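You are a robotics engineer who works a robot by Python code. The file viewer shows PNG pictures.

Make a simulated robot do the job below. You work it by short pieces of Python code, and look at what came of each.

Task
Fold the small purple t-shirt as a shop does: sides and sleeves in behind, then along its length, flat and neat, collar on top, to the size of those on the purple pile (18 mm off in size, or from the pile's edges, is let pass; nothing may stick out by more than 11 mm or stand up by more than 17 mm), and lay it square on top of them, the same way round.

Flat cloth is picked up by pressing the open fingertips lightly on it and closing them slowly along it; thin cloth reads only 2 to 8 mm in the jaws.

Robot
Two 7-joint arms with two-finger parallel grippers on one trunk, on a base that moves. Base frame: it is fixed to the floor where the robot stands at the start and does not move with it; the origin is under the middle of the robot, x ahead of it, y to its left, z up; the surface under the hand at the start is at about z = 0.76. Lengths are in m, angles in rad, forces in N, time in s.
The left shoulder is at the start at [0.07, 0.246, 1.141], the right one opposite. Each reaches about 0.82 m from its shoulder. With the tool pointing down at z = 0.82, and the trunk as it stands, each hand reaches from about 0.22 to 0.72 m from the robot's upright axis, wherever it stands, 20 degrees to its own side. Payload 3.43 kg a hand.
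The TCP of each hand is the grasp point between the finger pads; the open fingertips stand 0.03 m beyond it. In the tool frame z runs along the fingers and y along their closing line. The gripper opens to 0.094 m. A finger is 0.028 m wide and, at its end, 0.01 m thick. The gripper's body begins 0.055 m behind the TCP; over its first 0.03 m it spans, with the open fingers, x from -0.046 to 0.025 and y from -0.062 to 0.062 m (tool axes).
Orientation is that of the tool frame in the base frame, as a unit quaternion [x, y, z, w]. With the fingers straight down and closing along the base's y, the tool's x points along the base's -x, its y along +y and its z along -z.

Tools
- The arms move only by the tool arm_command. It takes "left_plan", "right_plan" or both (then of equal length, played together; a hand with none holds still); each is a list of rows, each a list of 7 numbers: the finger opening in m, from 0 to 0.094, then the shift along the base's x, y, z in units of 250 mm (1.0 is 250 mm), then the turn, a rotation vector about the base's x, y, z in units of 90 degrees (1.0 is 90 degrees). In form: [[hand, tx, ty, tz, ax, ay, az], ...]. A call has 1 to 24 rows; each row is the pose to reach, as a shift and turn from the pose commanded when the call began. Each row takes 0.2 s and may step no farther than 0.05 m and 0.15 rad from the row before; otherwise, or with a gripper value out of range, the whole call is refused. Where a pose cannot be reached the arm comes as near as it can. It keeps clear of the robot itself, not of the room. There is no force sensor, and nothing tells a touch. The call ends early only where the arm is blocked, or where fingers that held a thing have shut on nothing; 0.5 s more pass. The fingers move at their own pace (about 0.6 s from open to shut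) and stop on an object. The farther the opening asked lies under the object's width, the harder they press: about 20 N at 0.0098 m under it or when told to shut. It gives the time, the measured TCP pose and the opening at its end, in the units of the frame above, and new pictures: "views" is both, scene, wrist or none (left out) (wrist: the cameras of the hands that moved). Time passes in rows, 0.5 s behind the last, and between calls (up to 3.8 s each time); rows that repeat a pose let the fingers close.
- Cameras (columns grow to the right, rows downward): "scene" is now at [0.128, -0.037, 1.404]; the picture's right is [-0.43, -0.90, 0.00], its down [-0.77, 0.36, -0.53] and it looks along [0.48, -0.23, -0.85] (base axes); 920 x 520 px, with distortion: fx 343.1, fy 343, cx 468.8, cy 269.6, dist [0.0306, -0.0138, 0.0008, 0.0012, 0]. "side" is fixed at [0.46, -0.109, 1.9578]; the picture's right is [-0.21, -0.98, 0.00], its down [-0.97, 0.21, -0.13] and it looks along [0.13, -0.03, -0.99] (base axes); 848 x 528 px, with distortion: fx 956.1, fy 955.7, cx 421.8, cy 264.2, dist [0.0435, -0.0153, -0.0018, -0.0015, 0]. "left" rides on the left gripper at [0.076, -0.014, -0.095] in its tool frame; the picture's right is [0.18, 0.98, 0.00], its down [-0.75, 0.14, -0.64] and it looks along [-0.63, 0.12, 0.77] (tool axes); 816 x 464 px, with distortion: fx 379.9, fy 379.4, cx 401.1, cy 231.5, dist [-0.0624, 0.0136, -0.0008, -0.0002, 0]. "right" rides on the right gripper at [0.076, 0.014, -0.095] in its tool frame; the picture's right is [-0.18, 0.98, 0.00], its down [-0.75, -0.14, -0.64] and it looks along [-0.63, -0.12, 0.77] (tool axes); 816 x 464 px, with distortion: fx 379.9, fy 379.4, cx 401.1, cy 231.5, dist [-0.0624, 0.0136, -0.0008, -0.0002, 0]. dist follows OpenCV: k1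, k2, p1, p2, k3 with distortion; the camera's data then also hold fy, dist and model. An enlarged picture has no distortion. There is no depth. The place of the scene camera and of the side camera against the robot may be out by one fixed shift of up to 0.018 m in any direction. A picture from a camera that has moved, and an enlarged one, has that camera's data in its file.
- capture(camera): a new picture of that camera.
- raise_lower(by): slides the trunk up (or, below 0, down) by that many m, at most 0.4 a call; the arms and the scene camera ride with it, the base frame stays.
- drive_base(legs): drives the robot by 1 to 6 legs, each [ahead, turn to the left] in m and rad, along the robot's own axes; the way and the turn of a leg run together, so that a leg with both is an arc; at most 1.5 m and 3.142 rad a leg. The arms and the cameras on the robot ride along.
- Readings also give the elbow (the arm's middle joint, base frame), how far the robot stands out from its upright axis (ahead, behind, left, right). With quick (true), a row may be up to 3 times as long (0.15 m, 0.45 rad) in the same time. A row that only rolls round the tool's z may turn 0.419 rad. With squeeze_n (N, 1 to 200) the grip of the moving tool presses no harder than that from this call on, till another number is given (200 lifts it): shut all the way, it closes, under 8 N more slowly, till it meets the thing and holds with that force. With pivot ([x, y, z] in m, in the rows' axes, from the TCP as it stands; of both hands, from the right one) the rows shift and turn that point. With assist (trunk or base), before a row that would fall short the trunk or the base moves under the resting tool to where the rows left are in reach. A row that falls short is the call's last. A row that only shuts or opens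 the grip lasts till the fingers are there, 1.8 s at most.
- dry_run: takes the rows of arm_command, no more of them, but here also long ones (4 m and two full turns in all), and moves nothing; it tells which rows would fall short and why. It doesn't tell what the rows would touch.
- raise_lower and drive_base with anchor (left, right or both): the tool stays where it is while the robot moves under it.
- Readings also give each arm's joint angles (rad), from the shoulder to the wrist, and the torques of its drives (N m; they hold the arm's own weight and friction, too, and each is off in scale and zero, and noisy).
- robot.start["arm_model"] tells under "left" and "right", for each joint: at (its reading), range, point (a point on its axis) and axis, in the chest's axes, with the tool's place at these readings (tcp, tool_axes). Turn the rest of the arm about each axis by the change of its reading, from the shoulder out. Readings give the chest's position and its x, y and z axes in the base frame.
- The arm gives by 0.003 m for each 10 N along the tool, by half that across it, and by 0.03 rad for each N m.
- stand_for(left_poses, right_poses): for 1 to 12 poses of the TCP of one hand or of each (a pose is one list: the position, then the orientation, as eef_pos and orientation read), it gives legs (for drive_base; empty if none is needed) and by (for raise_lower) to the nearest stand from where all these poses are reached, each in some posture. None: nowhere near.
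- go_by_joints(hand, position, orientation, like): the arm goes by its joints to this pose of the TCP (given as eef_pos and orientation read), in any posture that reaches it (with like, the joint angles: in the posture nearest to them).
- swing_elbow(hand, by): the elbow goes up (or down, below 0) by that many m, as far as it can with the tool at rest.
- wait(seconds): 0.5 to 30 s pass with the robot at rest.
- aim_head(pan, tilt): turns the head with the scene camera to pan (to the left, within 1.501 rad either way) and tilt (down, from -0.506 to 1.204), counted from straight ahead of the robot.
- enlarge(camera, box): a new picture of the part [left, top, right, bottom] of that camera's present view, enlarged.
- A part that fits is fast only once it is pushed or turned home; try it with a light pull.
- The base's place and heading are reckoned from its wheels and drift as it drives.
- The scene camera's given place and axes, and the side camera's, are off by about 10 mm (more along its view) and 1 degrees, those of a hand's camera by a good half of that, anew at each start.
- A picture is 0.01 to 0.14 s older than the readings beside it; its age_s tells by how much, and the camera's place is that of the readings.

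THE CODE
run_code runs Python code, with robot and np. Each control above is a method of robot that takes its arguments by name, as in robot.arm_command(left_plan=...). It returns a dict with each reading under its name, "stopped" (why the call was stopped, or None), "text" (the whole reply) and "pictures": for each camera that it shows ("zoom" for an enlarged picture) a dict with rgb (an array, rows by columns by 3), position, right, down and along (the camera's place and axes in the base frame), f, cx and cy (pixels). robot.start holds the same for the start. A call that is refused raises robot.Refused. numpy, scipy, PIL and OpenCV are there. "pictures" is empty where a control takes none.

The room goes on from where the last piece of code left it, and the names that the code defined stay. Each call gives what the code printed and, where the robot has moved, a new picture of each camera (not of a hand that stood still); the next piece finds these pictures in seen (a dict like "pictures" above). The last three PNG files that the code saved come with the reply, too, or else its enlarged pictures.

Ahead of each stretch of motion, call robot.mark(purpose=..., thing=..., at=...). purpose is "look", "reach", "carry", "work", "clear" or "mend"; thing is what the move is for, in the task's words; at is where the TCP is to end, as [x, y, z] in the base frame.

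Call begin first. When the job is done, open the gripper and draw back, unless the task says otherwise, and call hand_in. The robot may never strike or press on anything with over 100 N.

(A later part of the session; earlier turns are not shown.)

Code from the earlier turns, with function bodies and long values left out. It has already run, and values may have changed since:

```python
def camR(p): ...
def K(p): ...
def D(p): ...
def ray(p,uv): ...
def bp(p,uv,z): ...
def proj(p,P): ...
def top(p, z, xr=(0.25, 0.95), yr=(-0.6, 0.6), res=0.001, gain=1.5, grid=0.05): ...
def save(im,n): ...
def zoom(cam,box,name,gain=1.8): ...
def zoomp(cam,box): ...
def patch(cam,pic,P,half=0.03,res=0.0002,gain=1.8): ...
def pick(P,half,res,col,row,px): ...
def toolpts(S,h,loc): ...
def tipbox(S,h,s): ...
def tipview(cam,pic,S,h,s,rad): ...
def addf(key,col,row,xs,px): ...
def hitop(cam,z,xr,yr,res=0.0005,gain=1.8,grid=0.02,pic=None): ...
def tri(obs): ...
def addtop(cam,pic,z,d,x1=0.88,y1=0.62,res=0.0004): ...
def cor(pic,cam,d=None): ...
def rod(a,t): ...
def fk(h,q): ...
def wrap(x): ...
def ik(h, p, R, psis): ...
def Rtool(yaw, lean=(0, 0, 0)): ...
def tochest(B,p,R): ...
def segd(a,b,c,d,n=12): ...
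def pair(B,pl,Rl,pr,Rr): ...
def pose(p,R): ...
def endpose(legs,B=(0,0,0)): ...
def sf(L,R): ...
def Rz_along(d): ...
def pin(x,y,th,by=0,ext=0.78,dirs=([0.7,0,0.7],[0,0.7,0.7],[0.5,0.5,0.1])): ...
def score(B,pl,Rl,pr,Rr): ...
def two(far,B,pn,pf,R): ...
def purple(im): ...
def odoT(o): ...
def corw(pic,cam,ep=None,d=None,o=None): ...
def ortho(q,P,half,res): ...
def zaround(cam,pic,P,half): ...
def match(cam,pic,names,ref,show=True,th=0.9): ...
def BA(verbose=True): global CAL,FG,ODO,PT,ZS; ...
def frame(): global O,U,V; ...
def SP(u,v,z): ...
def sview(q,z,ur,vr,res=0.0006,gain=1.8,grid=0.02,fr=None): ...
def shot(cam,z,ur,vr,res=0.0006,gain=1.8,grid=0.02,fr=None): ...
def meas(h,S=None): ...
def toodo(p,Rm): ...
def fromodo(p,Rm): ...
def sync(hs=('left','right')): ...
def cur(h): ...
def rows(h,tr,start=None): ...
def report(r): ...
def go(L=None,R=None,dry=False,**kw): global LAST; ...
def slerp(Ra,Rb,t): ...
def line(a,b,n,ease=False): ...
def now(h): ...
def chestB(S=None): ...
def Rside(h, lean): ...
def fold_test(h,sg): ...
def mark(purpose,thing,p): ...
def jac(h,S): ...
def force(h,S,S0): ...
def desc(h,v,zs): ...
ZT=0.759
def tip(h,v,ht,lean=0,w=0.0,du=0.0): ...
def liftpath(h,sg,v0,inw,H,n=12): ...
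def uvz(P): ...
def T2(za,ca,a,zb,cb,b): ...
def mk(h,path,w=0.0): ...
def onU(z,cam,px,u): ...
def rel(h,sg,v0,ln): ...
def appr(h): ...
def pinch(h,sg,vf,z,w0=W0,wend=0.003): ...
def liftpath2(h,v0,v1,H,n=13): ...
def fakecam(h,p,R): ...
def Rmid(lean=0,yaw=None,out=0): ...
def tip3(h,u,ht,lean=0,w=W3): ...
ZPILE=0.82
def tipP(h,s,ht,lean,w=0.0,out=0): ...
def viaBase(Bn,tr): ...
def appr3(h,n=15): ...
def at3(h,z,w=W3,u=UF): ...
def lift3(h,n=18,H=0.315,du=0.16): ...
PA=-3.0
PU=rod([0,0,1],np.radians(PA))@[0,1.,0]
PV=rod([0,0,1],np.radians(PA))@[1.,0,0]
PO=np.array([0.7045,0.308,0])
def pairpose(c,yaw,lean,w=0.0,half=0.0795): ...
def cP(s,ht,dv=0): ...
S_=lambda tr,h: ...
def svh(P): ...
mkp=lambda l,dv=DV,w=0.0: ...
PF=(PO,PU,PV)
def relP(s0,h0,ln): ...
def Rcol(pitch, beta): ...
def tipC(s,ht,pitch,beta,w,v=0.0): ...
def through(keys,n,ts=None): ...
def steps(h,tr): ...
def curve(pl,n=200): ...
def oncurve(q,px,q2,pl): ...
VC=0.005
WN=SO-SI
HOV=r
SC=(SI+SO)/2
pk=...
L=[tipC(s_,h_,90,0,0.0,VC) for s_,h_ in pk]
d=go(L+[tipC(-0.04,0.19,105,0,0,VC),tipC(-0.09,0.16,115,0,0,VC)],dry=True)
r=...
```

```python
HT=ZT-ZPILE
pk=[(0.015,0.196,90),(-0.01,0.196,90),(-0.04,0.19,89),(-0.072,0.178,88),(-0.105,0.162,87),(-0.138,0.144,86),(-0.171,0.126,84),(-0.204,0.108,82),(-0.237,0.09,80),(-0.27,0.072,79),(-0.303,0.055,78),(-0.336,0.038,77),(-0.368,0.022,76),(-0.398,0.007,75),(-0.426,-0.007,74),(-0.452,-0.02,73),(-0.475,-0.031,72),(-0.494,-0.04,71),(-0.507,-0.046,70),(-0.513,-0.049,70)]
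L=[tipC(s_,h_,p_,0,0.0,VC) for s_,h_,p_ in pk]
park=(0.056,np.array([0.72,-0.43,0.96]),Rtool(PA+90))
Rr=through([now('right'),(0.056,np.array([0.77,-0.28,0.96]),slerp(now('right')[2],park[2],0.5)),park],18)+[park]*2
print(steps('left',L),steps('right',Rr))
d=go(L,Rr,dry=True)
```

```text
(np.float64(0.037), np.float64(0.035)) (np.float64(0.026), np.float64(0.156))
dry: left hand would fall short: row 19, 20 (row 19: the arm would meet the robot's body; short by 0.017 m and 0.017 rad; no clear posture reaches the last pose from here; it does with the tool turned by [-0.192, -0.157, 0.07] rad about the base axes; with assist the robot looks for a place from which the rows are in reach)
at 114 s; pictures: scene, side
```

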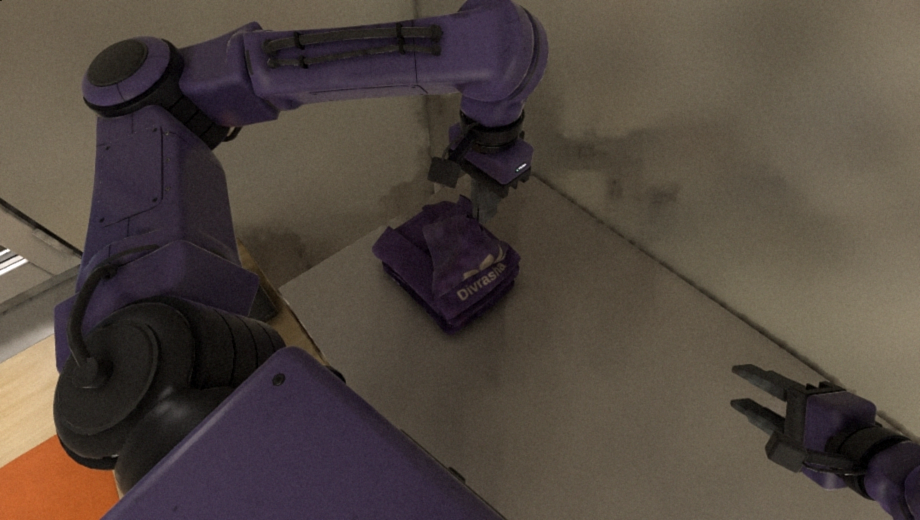

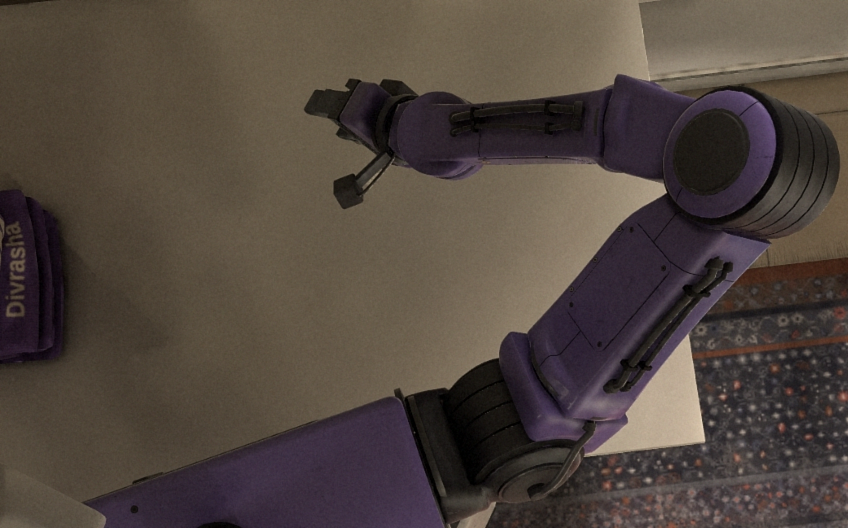

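```python
pk=[(0.015,0.196,90),(-0.01,0.196,90),(-0.04,0.19,89),(-0.072,0.178,88),(-0.105,0.164,87),(-0.138,0.148,85),(-0.168,0.132,83),(-0.196,0.116,81),(-0.222,0.101,79),(-0.246,0.087,77),(-0.268,0.074,75),(-0.286,0.063,73),(-0.30,0.055,72)]
pk2=[(-0.318,0.045,71),(-0.345,0.031,69),(-0.375,0.015,67),(-0.405,0.0,65),(-0.433,-0.014,63),(-0.458,-0.026,61),(-0.48,-0.036,60),(-0.496,-0.044,59),(-0.505,-0.048,58)]
L=[tipC(s_,h_,p_,0,0.0,VC) for s_,h_,p_ in pk];L2=[tipC(s_,h_,p_,0,0.0,VC) for s_,h_,p_ in pk2]
park=(0.056,np.array([0.72,-0.43,0.96]),Rtool(PA+40))
Rr=through([now('right'),(0.056,np.array([0.77,-0.28,0.96]),slerp(now('right')[2],park[2],0.5)),park],13)
print(steps('left',L),steps('right',Rr))
d=go(L+L2,Rr+[park]*len(L2),dry=True)
```

```text
(np.float64(0.036), np.float64(0.035)) (np.float64(0.036), np.float64(0.142))
dry: every row is in reach
at 114 s; pictures: scene, side
```

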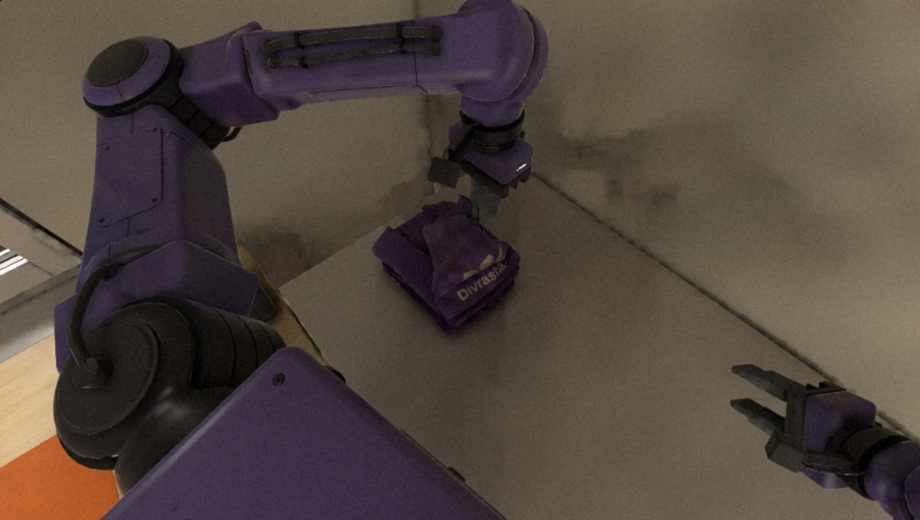

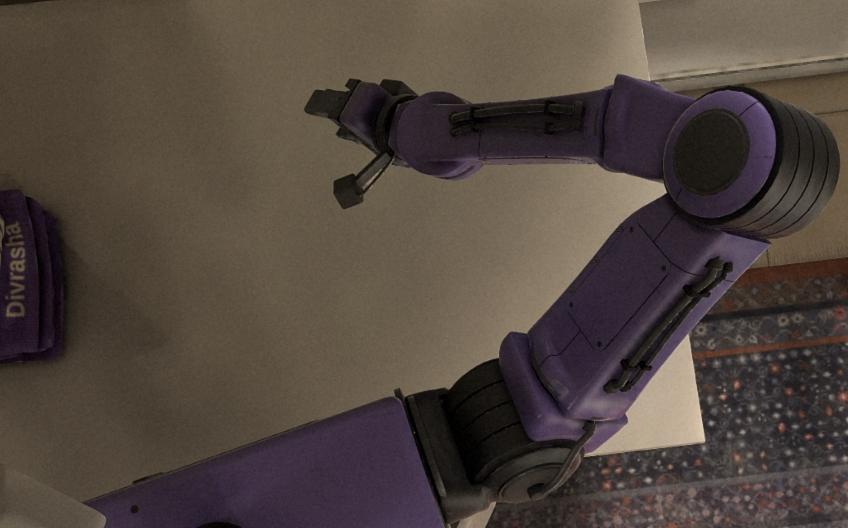

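```python
mark('mend',"lay the t-shirt face down on the table",L2[-1][1])
r=go(L,Rr)
```

```text
t 117.4 stopped None
left [0.6936 0.0175 0.9033] err mm [-0.7  0.2  0.1] deg [ 0.  -0.2 -0.2] w 0.0017 q [1.414, 0.3, 1.531, 1.897, -1.276, -1.456, 1.827] tq [13.1, 0.9, 8.79, 1.96, -0.06, 0.34, 0.25] elb [0.636, 0.405, 1.095]
right [ 0.7203 -0.4298  0.9601] err mm [0.3 0.2 0.1] deg [ 0.1 -0.1 -0.2] w 0.0544 q [2.794, 0.314, -0.796, 2.0, 0.271, -0.792, -1.201] tq [8.6, -8.68, -0.63, -4.97, -0.05, -0.02, -0.04] elb [0.552, -0.271, 1.387]
chest [0.3264, 0.0586, 1.146]
at 117 s; pictures: scene, right, left, side
```

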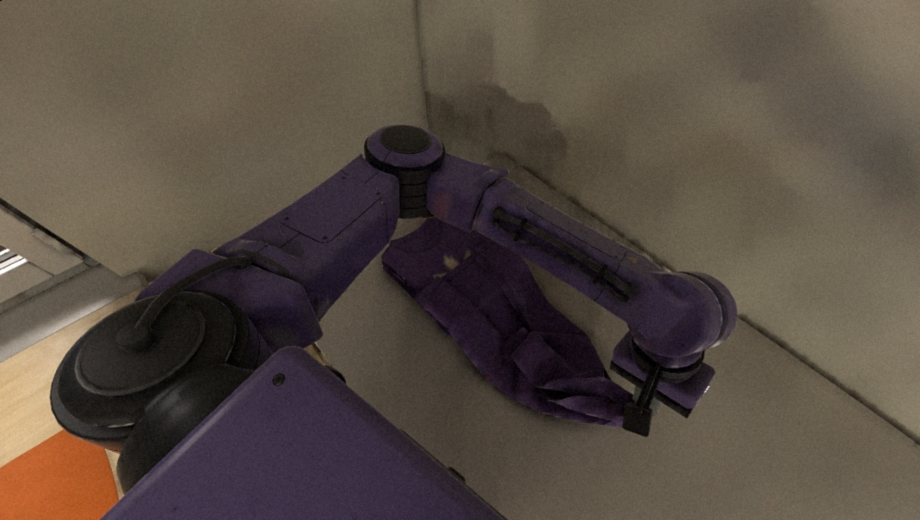

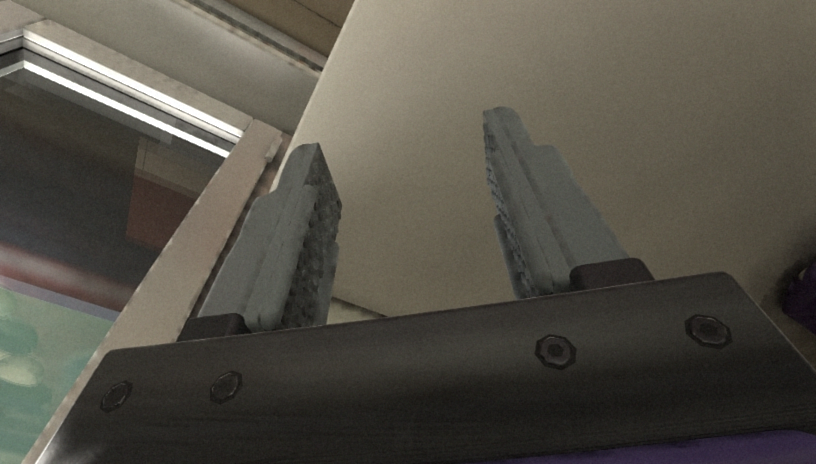

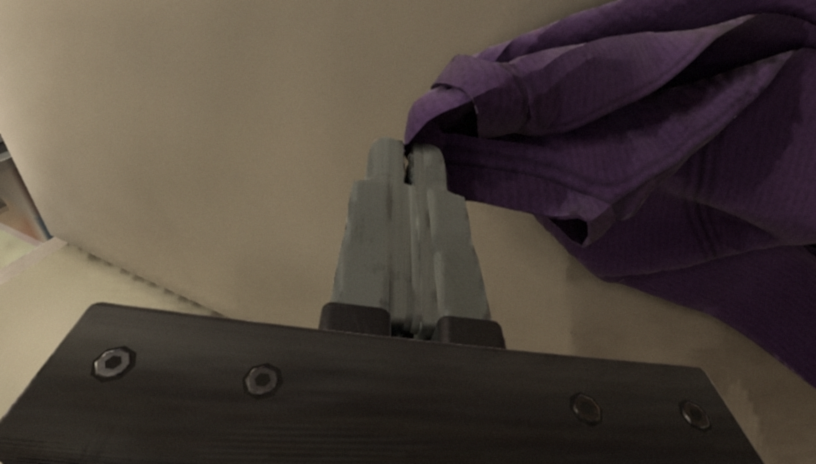

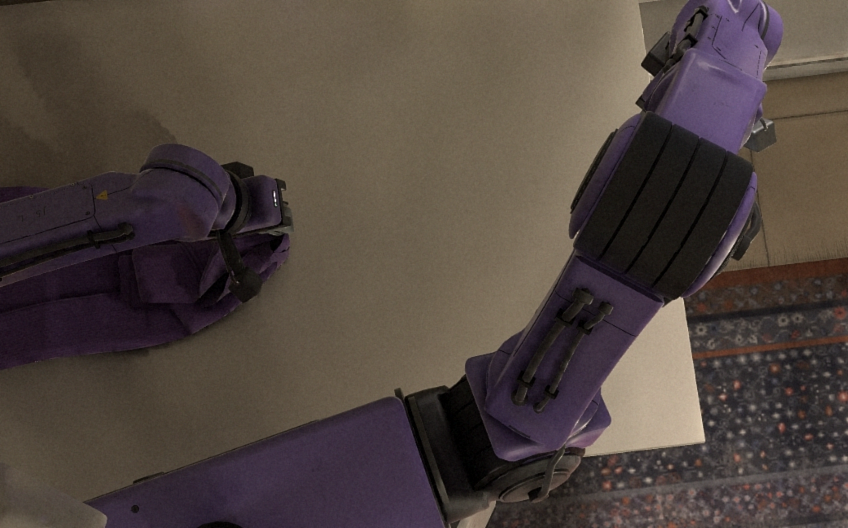

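```python
L3=[tipC(-0.505,-0.046,58,0,0.02,VC),tipC(-0.512,-0.03,60,0,0.03,VC),tipC(-0.512,0.0,63,0,0.04,VC),tipC(-0.495,0.035,68,0,0.05,VC),tipC(-0.46,0.065,73,0,0.056,VC),tipC(-0.42,0.085,78,0,0.056,VC),tipC(-0.38,0.10,83,0,0.056,VC),tipC(-0.34,0.11,87,0,0.056,VC),tipC(-0.31,0.115,90,0,0.056,VC)]
d=go(L2+L3,dry=True)
if 'every row' in d['text']:
    r=go(L2)
    r=robot.aim_head(pan=-0.15,tilt=1.15);LAST=r
```

```text
dry: every row is in reach
t 120.1 stopped None
left [ 0.6832 -0.18    0.7985] err mm [-0.6  0.9  1.4] deg [-0.  -0.  -0.1] w 0.0017 q [1.073, -0.255, 1.471, 1.237, -1.613, -1.061, 1.592] tq [10.49, -5.26, 6.18, 3.37, 0.02, 0.4, 0.23] elb [0.613, 0.242, 1.008]
right [ 0.72   -0.4295  0.9607] err mm [-0.   0.5  0.7] deg [-0.  -0.  -0.2] w 0.0544 q [2.794, 0.312, -0.796, 2.0, 0.271, -0.792, -1.199] tq [7.88, -7.81, -0.23, -5.4, 0.03, -0.06, -0.03] elb [0.551, -0.271, 1.387]
chest [0.326, 0.0589, 1.1458]
at 122 s; pictures: scene, left, side
```

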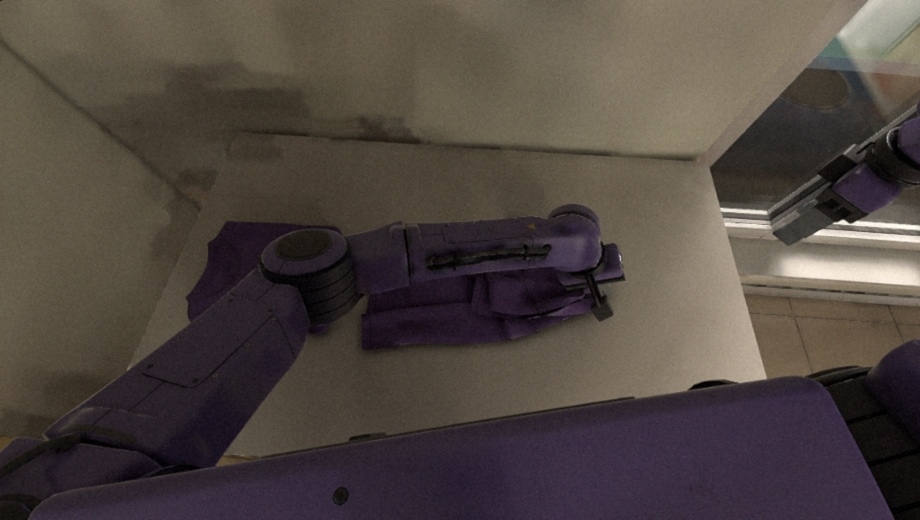

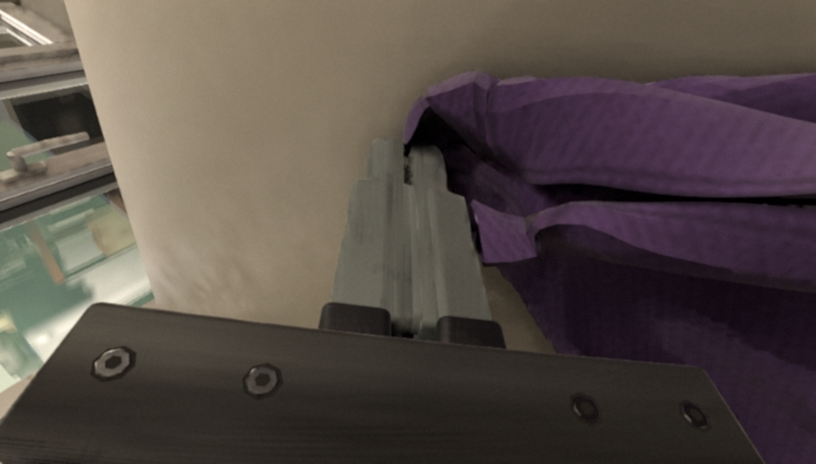

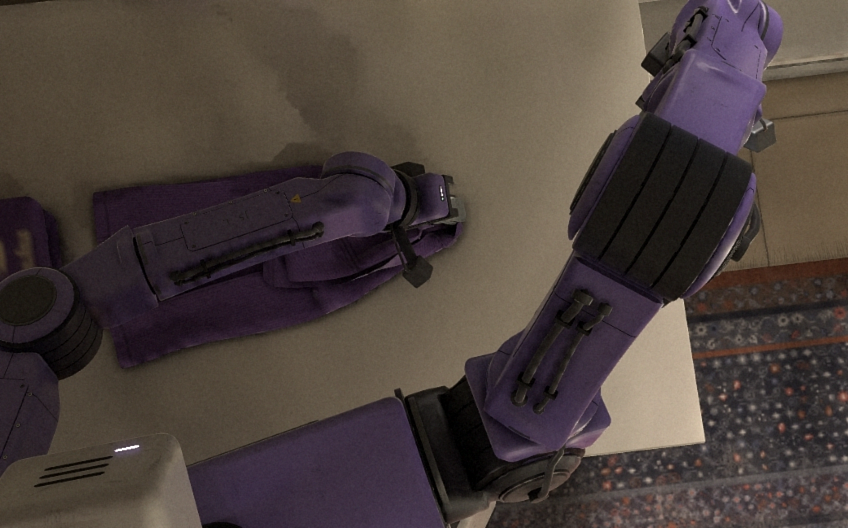

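```python
L3=[tipC(-0.505,-0.046,58,0,0.016,VC),tipC(-0.512,-0.032,60,0,0.024,VC)]
k=[L3[-1],tipC(-0.50,0.03,66,0,0.04,VC),tipC(-0.33,0.11,85,0,0.056,0.02),(0.056,np.array([0.76,0.26,0.97]),Rtool(PA-35))]
L3=L3+through(k,15,[0,0.17,0.52,1])
print(steps('left',L3))
d=go(L3,dry=True)
if 'every row' in d['text']:
    mark('mend',"let go of the t-shirt's neck and clear the view",L3[-1][1])
    r=go(L3)
    save(shot('side',ZT+0.012,(-0.58,0.0),(-0.2,0.2),0.0005,2.6,fr=PF),'s1.png')
    save(shot('scene',ZT+0.012,(-0.58,0.0),(-0.2,0.2),0.0005,2.6,fr=PF),'s2.png')
```

```text
(np.float64(0.05), np.float64(0.105))
dry: every row is in reach
t 125.6 stopped None
left [0.759  0.2602 0.9699] err mm [-1.   0.2 -0.1] deg [-0.1 -0.1  0.1] w 0.0559 q [1.417, 0.798, 1.772, 1.953, -0.925, -2.087, 1.059] tq [13.78, 2.18, 8.28, 1.2, -0.14, -0.16, 0.23] elb [0.559, 0.526, 1.116]
right [ 0.7203 -0.4296  0.9604] err mm [0.3 0.4 0.4] deg [-0.  -0.  -0.2] w 0.0544 q [2.787, 0.319, -0.792, 2.0, 0.269, -0.782, -1.203] tq [7.98, -8.17, -0.36, -4.95, 0.0, -0.02, -0.03] elb [0.553, -0.272, 1.389]
chest [0.3263, 0.0588, 1.1492]
at 126 s; pictures: scene, left, side, s1.png, s2.png
```

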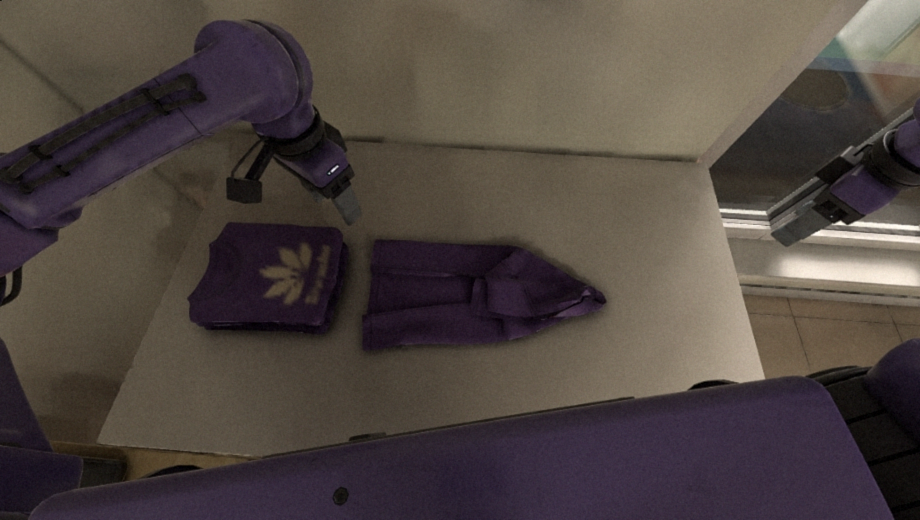

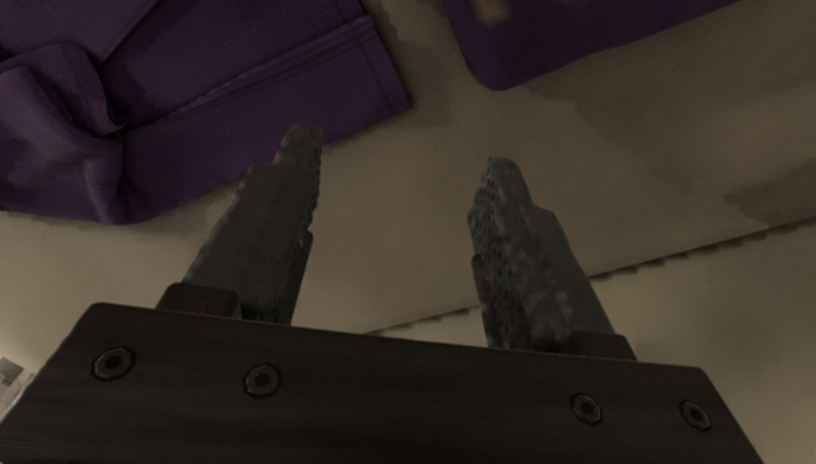

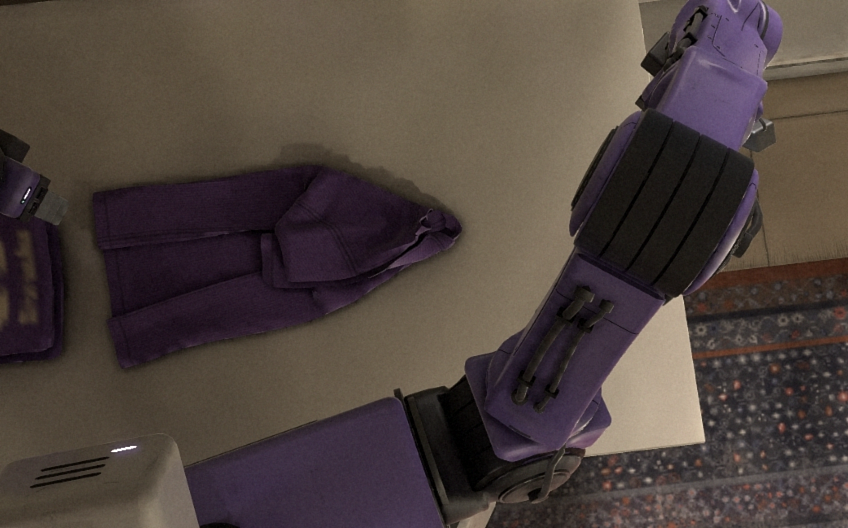

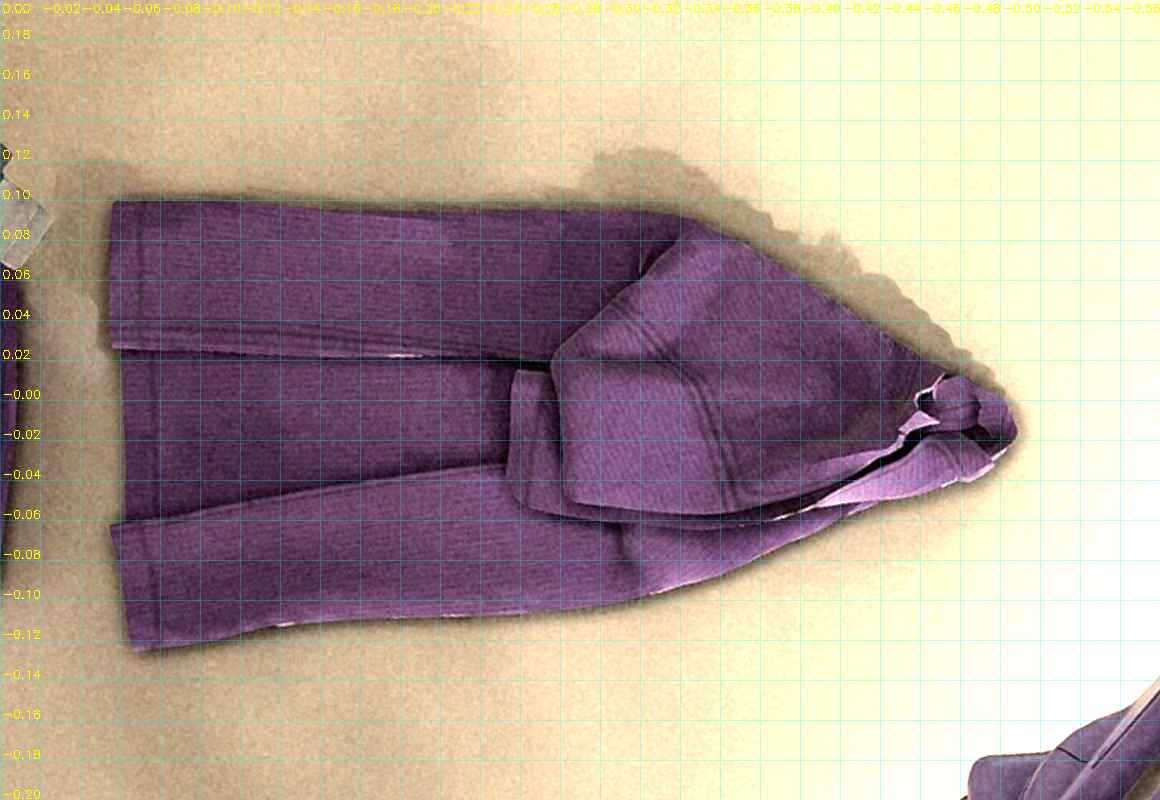

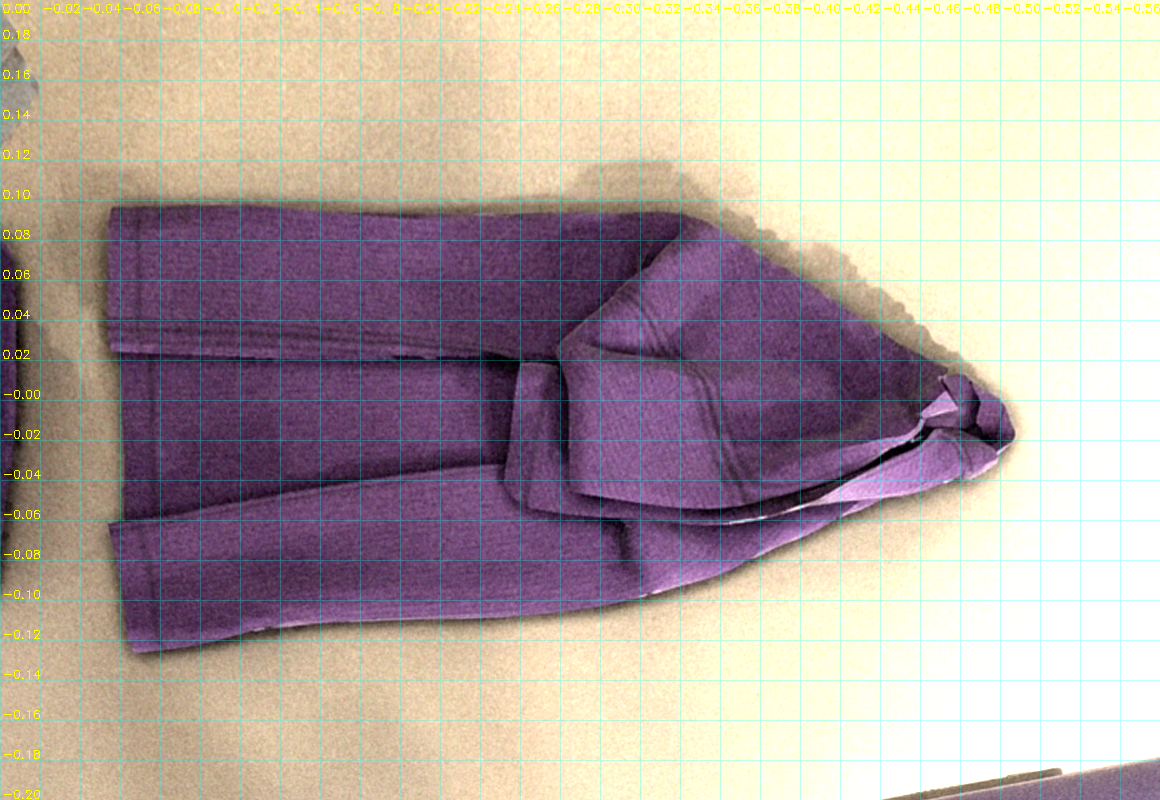

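```python
a=shot('side',0.765,(-0.58,0.02),(-0.3,0.3),0.0006,1.8,0.02,PF)
save(a,'a_side.png')
b=shot('scene',0.765,(-0.58,0.28),(-0.3,0.3),0.0007,1.8,0.02,PF)
save(b,'a_scene.png')
p=robot.capture(camera='side')['pictures']['side'];save(p['rgb'],'a_full.png')
```

```text
at 126 s; pictures: a_side.png, a_scene.png, a_full.png
```

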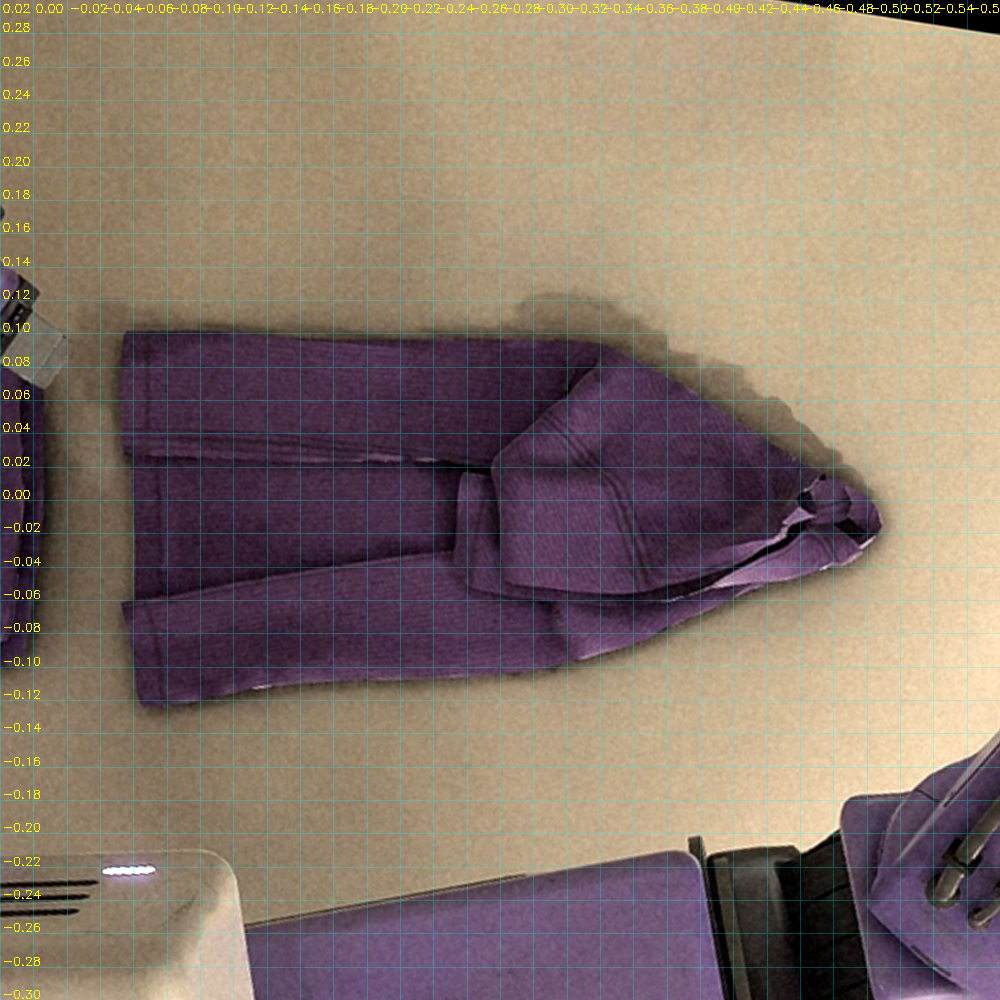

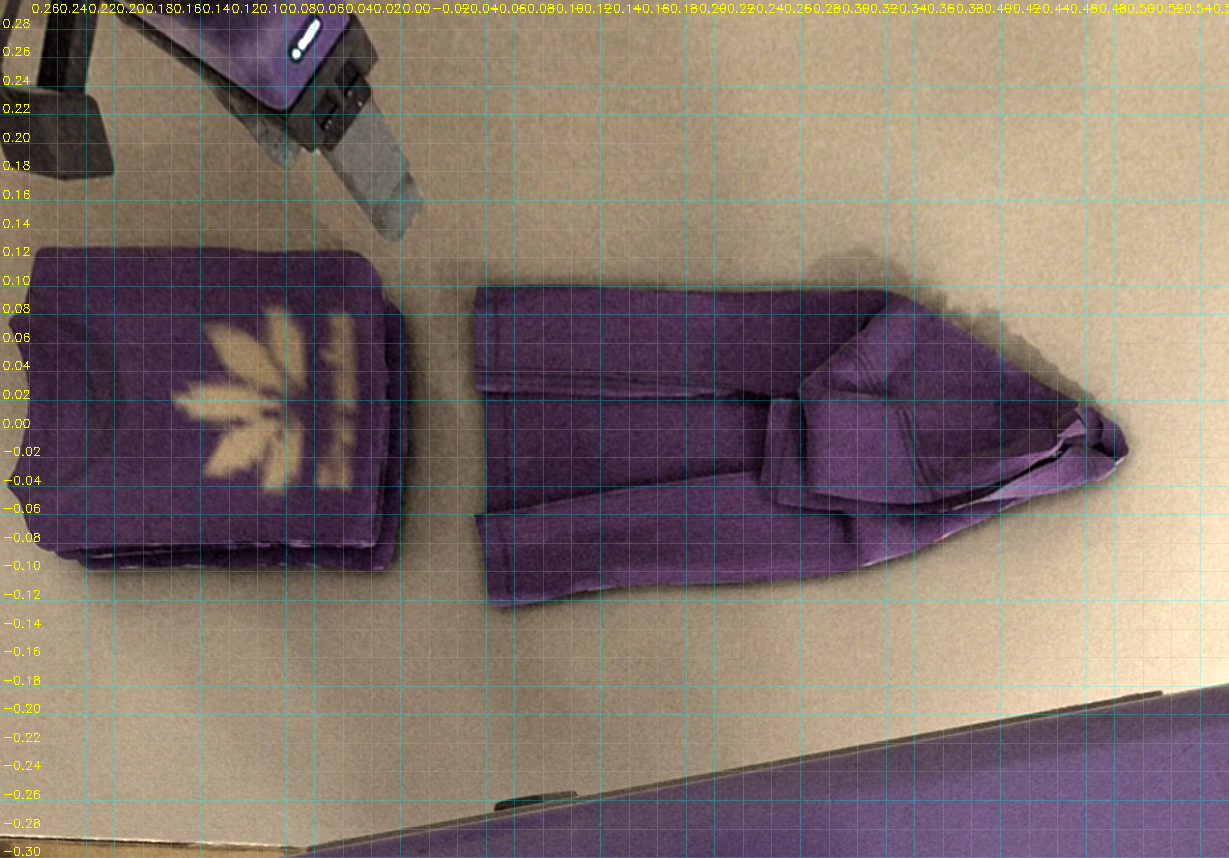

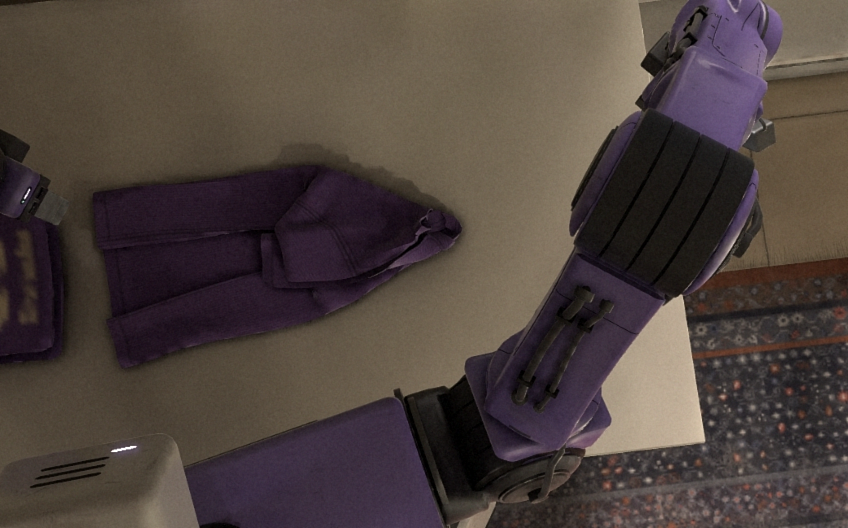

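```python
a=shot('side',0.772,(-0.53,-0.23),(-0.14,0.14),0.00028,2.4,0.02,PF)
save(a,'a_side.png')
b=shot('scene',0.772,(-0.53,-0.23),(-0.14,0.14),0.00028,2.4,0.02,PF)
save(b,'a_scene.png')
p=robot.capture(camera='right')['pictures']['right'];q=robot.capture(camera='left')['pictures']['left']
save(np.clip(np.vstack([p['rgb'],q['rgb']]).astype(float)*1.6,0,255).astype(np.uint8),'a_hands.png')
```

```text
at 126 s; pictures: a_side.png, a_scene.png, a_hands.png
```

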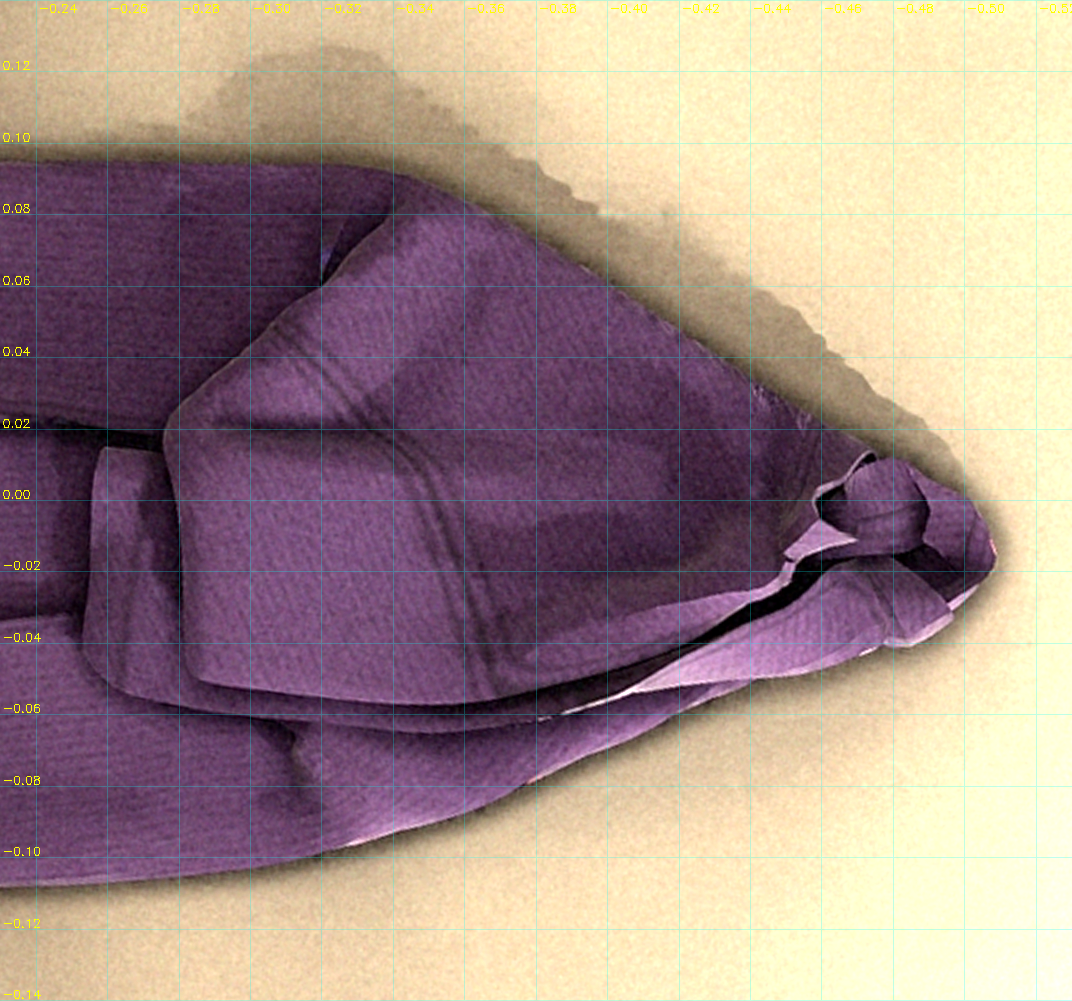

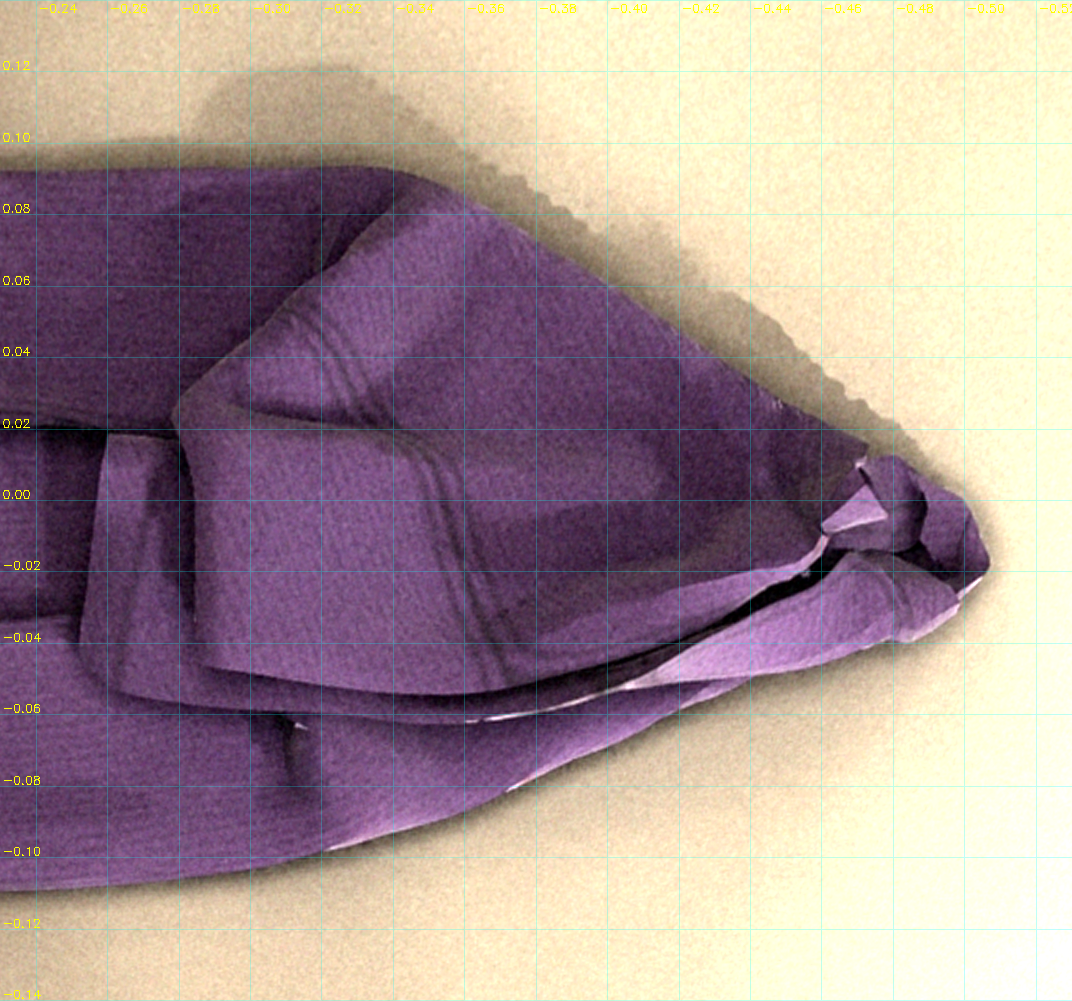

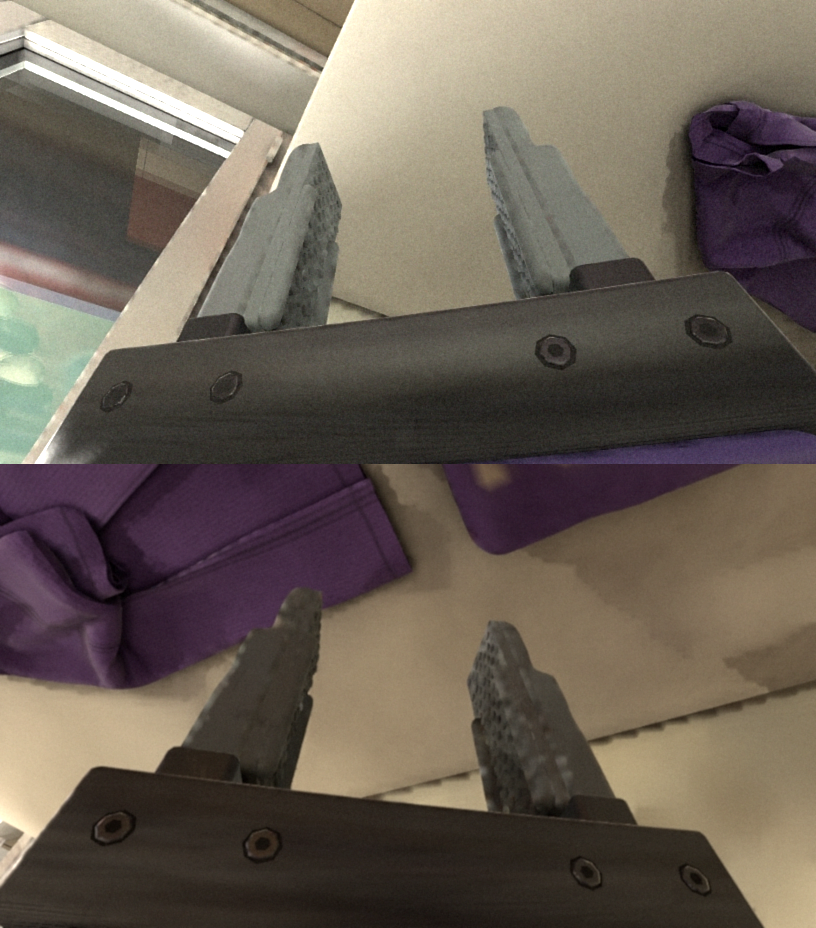

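```python
pr=zoom('right',[660,80,816,340],'a_r.png',2.4)
pl=zoom('left',[0,0,240,240],'a_l.png',2.8)
ps=zoom('scene',[430,200,720,400],'a_s.png',2.2)
print(pr['rgb'].shape,pl['rgb'].shape,ps['rgb'].shape)
```

```text
(459, 816, 3) (459, 816, 3) (518, 920, 3)
at 126 s; pictures: a_r.png, a_l.png, a_s.png
```

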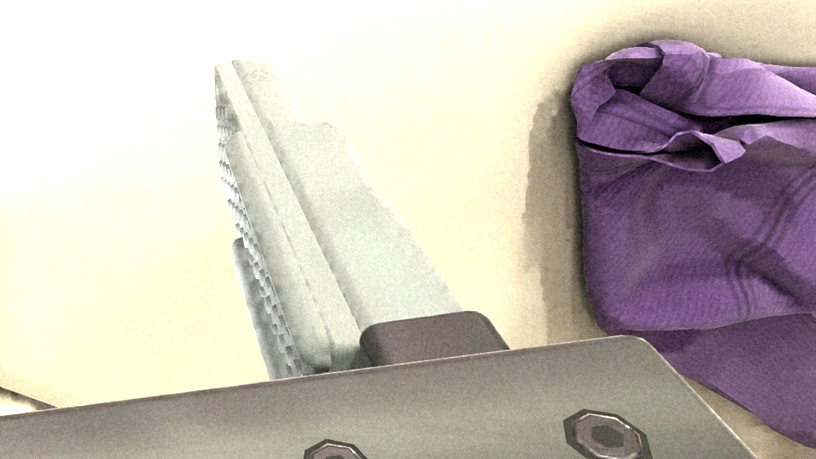

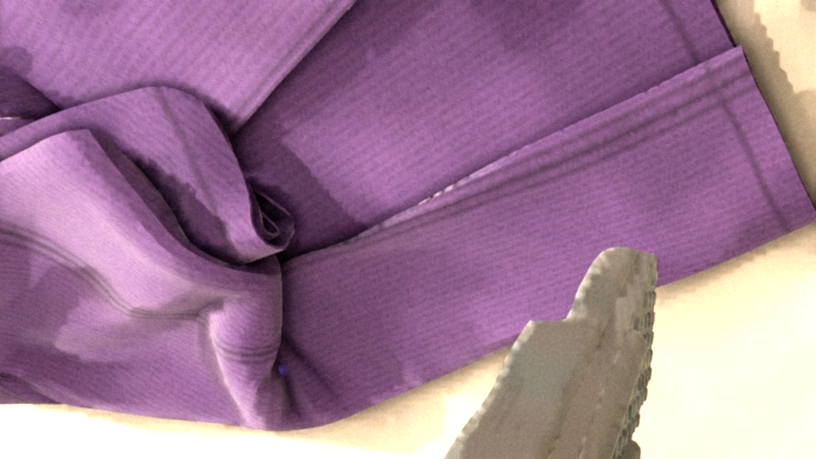

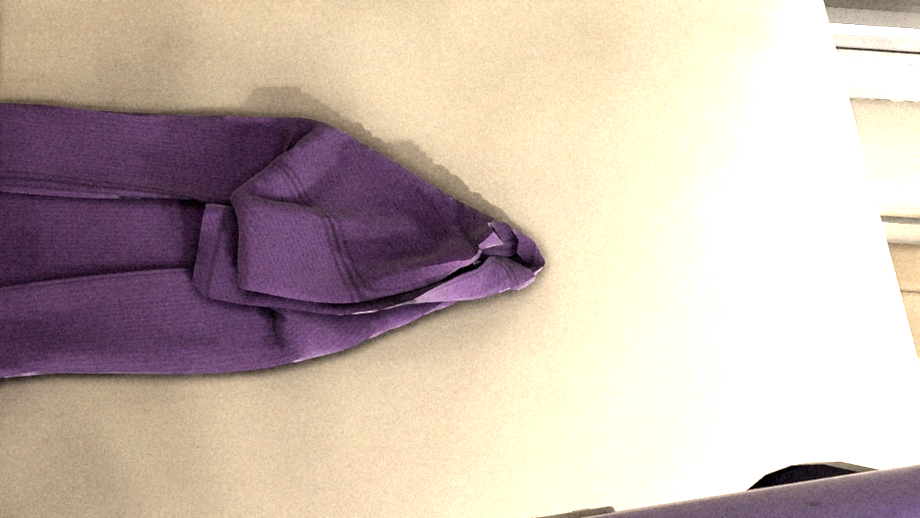

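```python
PL=corw(pl,'left');PR=corw(pr,'right')
sidep=corw(robot.capture(camera='side')['pictures']['side'],'side');scn=corw(robot.capture(camera='scene')['pictures']['scene'],'scene')
print(PL['position'],PR['position'],sidep['position'],scn['position'])
def o2px(p,s,v,z): return proj(p,[PO*[1,1,0]+s*PU+v*PV+[0,0,z]])[0]
def pxsv(x,y): return (-0.23-x*0.00028,0.14-y*0.00028)
pts={'C1':((203,680),(207,665),(88,130)),'C2':((168,420),(175,410),(245,268)),'C3':((280,320),(295,318),(277,350)),'C5':((103,448),(108,434),(272,258)),'C6':((85,655),(82,650),(180,90)),'hemflapfar':None}
for k,t in pts.items():
    if not t: continue
    a=o2px(sidep,*pxsv(*t[0]),0.772);b=o2px(scn,*pxsv(*t[1]),0.772)
    X,e=tri([(sidep,a),(scn,b),(PL,t[2])]);print(k,svh(X),round(X[2],4),e)
    X,e=tri([(sidep,a),(PL,t[2])]);print('   ',svh(X),round(X[2],4),e)
# check on hem corner of far flap
a=o2px(sidep,-0.055,0.0265,0.765);X,e=tri([(sidep,a),(PL,(742,47))]);print(svh(X),X[2],e)
print(PO,chestB())
```

```text
[0.6964752  0.29283516 1.05694692] [ 0.65919231 -0.46127319  1.04855974] [ 0.46500333 -0.10966109  1.9578945 ] [0.45437505 0.07198671 1.38255514]
C1 [[-0.2878 -0.0518 -0.0332]] 0.7868 [np.float64(0.0011), np.float64(0.0012), np.float64(0.0001)]
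    [[-0.2886 -0.0522 -0.0341]] 0.7859 [np.float64(0.0002), np.float64(0.0002)]
C2 [[-0.2785  0.0149 -0.0272]] 0.7928 [np.float64(0.0034), np.float64(0.0014), np.float64(0.0045)]
    [[-0.2792  0.0144 -0.0284]] 0.7916 [np.float64(0.0039), np.float64(0.0039)]
C3 [[-0.3105  0.0469 -0.0379]] 0.7821 [np.float64(0.0015), np.float64(0.0013), np.float64(0.0005)]
    [[-0.3095  0.047  -0.037 ]] 0.783 [np.float64(0.0008), np.float64(0.0008)]
C5 [[-0.2612  0.0106 -0.0266]] 0.7934 [np.float64(0.0008), np.float64(0.0017), np.float64(0.0015)]
    [[-0.262   0.0111 -0.0266]] 0.7934 [np.float64(0.0008), np.float64(0.0008)]
C6 [[-0.2532 -0.0455 -0.0429]] 0.7771 [np.float64(0.0019), np.float64(0.0017), np.float64(0.0032)]
    [[-0.2537 -0.0463 -0.0443]] 0.7757 [np.float64(0.0024), np.float64(0.0024)]
[[-0.0549  0.0269 -0.0556]] 0.7643505352064347 [np.float64(0.0003), np.float64(0.0003)]
[0.7045 0.308  0.    ] (np.float64(0.3245876528720099), np.float64(0.059442155984212076), np.float64(7.093097543209274), np.float64(1.1492))
at 126 s; pictures: none, as the robot has not moved
```

```python
pl2=zoom('left',[0,20,136,150],'a_l.png',3.0)
c=o2px(scn,-0.30,-0.02,0.78);print(c)
ps2=zoom('scene',[c[0]-77,c[1]-50,c[0]+77,c[1]+50],'a_s.png',2.6)
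c=o2px(sidep,-0.30,-0.02,0.78);print(c)
pd2=zoom('side',[c[0]-75,c[1]-60,c[0]+75,c[1]+60],'a_d.png',2.8)
```

```text
[496.2834672  296.57622908]
[297.05382558 255.11863648]
at 126 s; pictures: a_l.png, a_s.png, a_d.png
```

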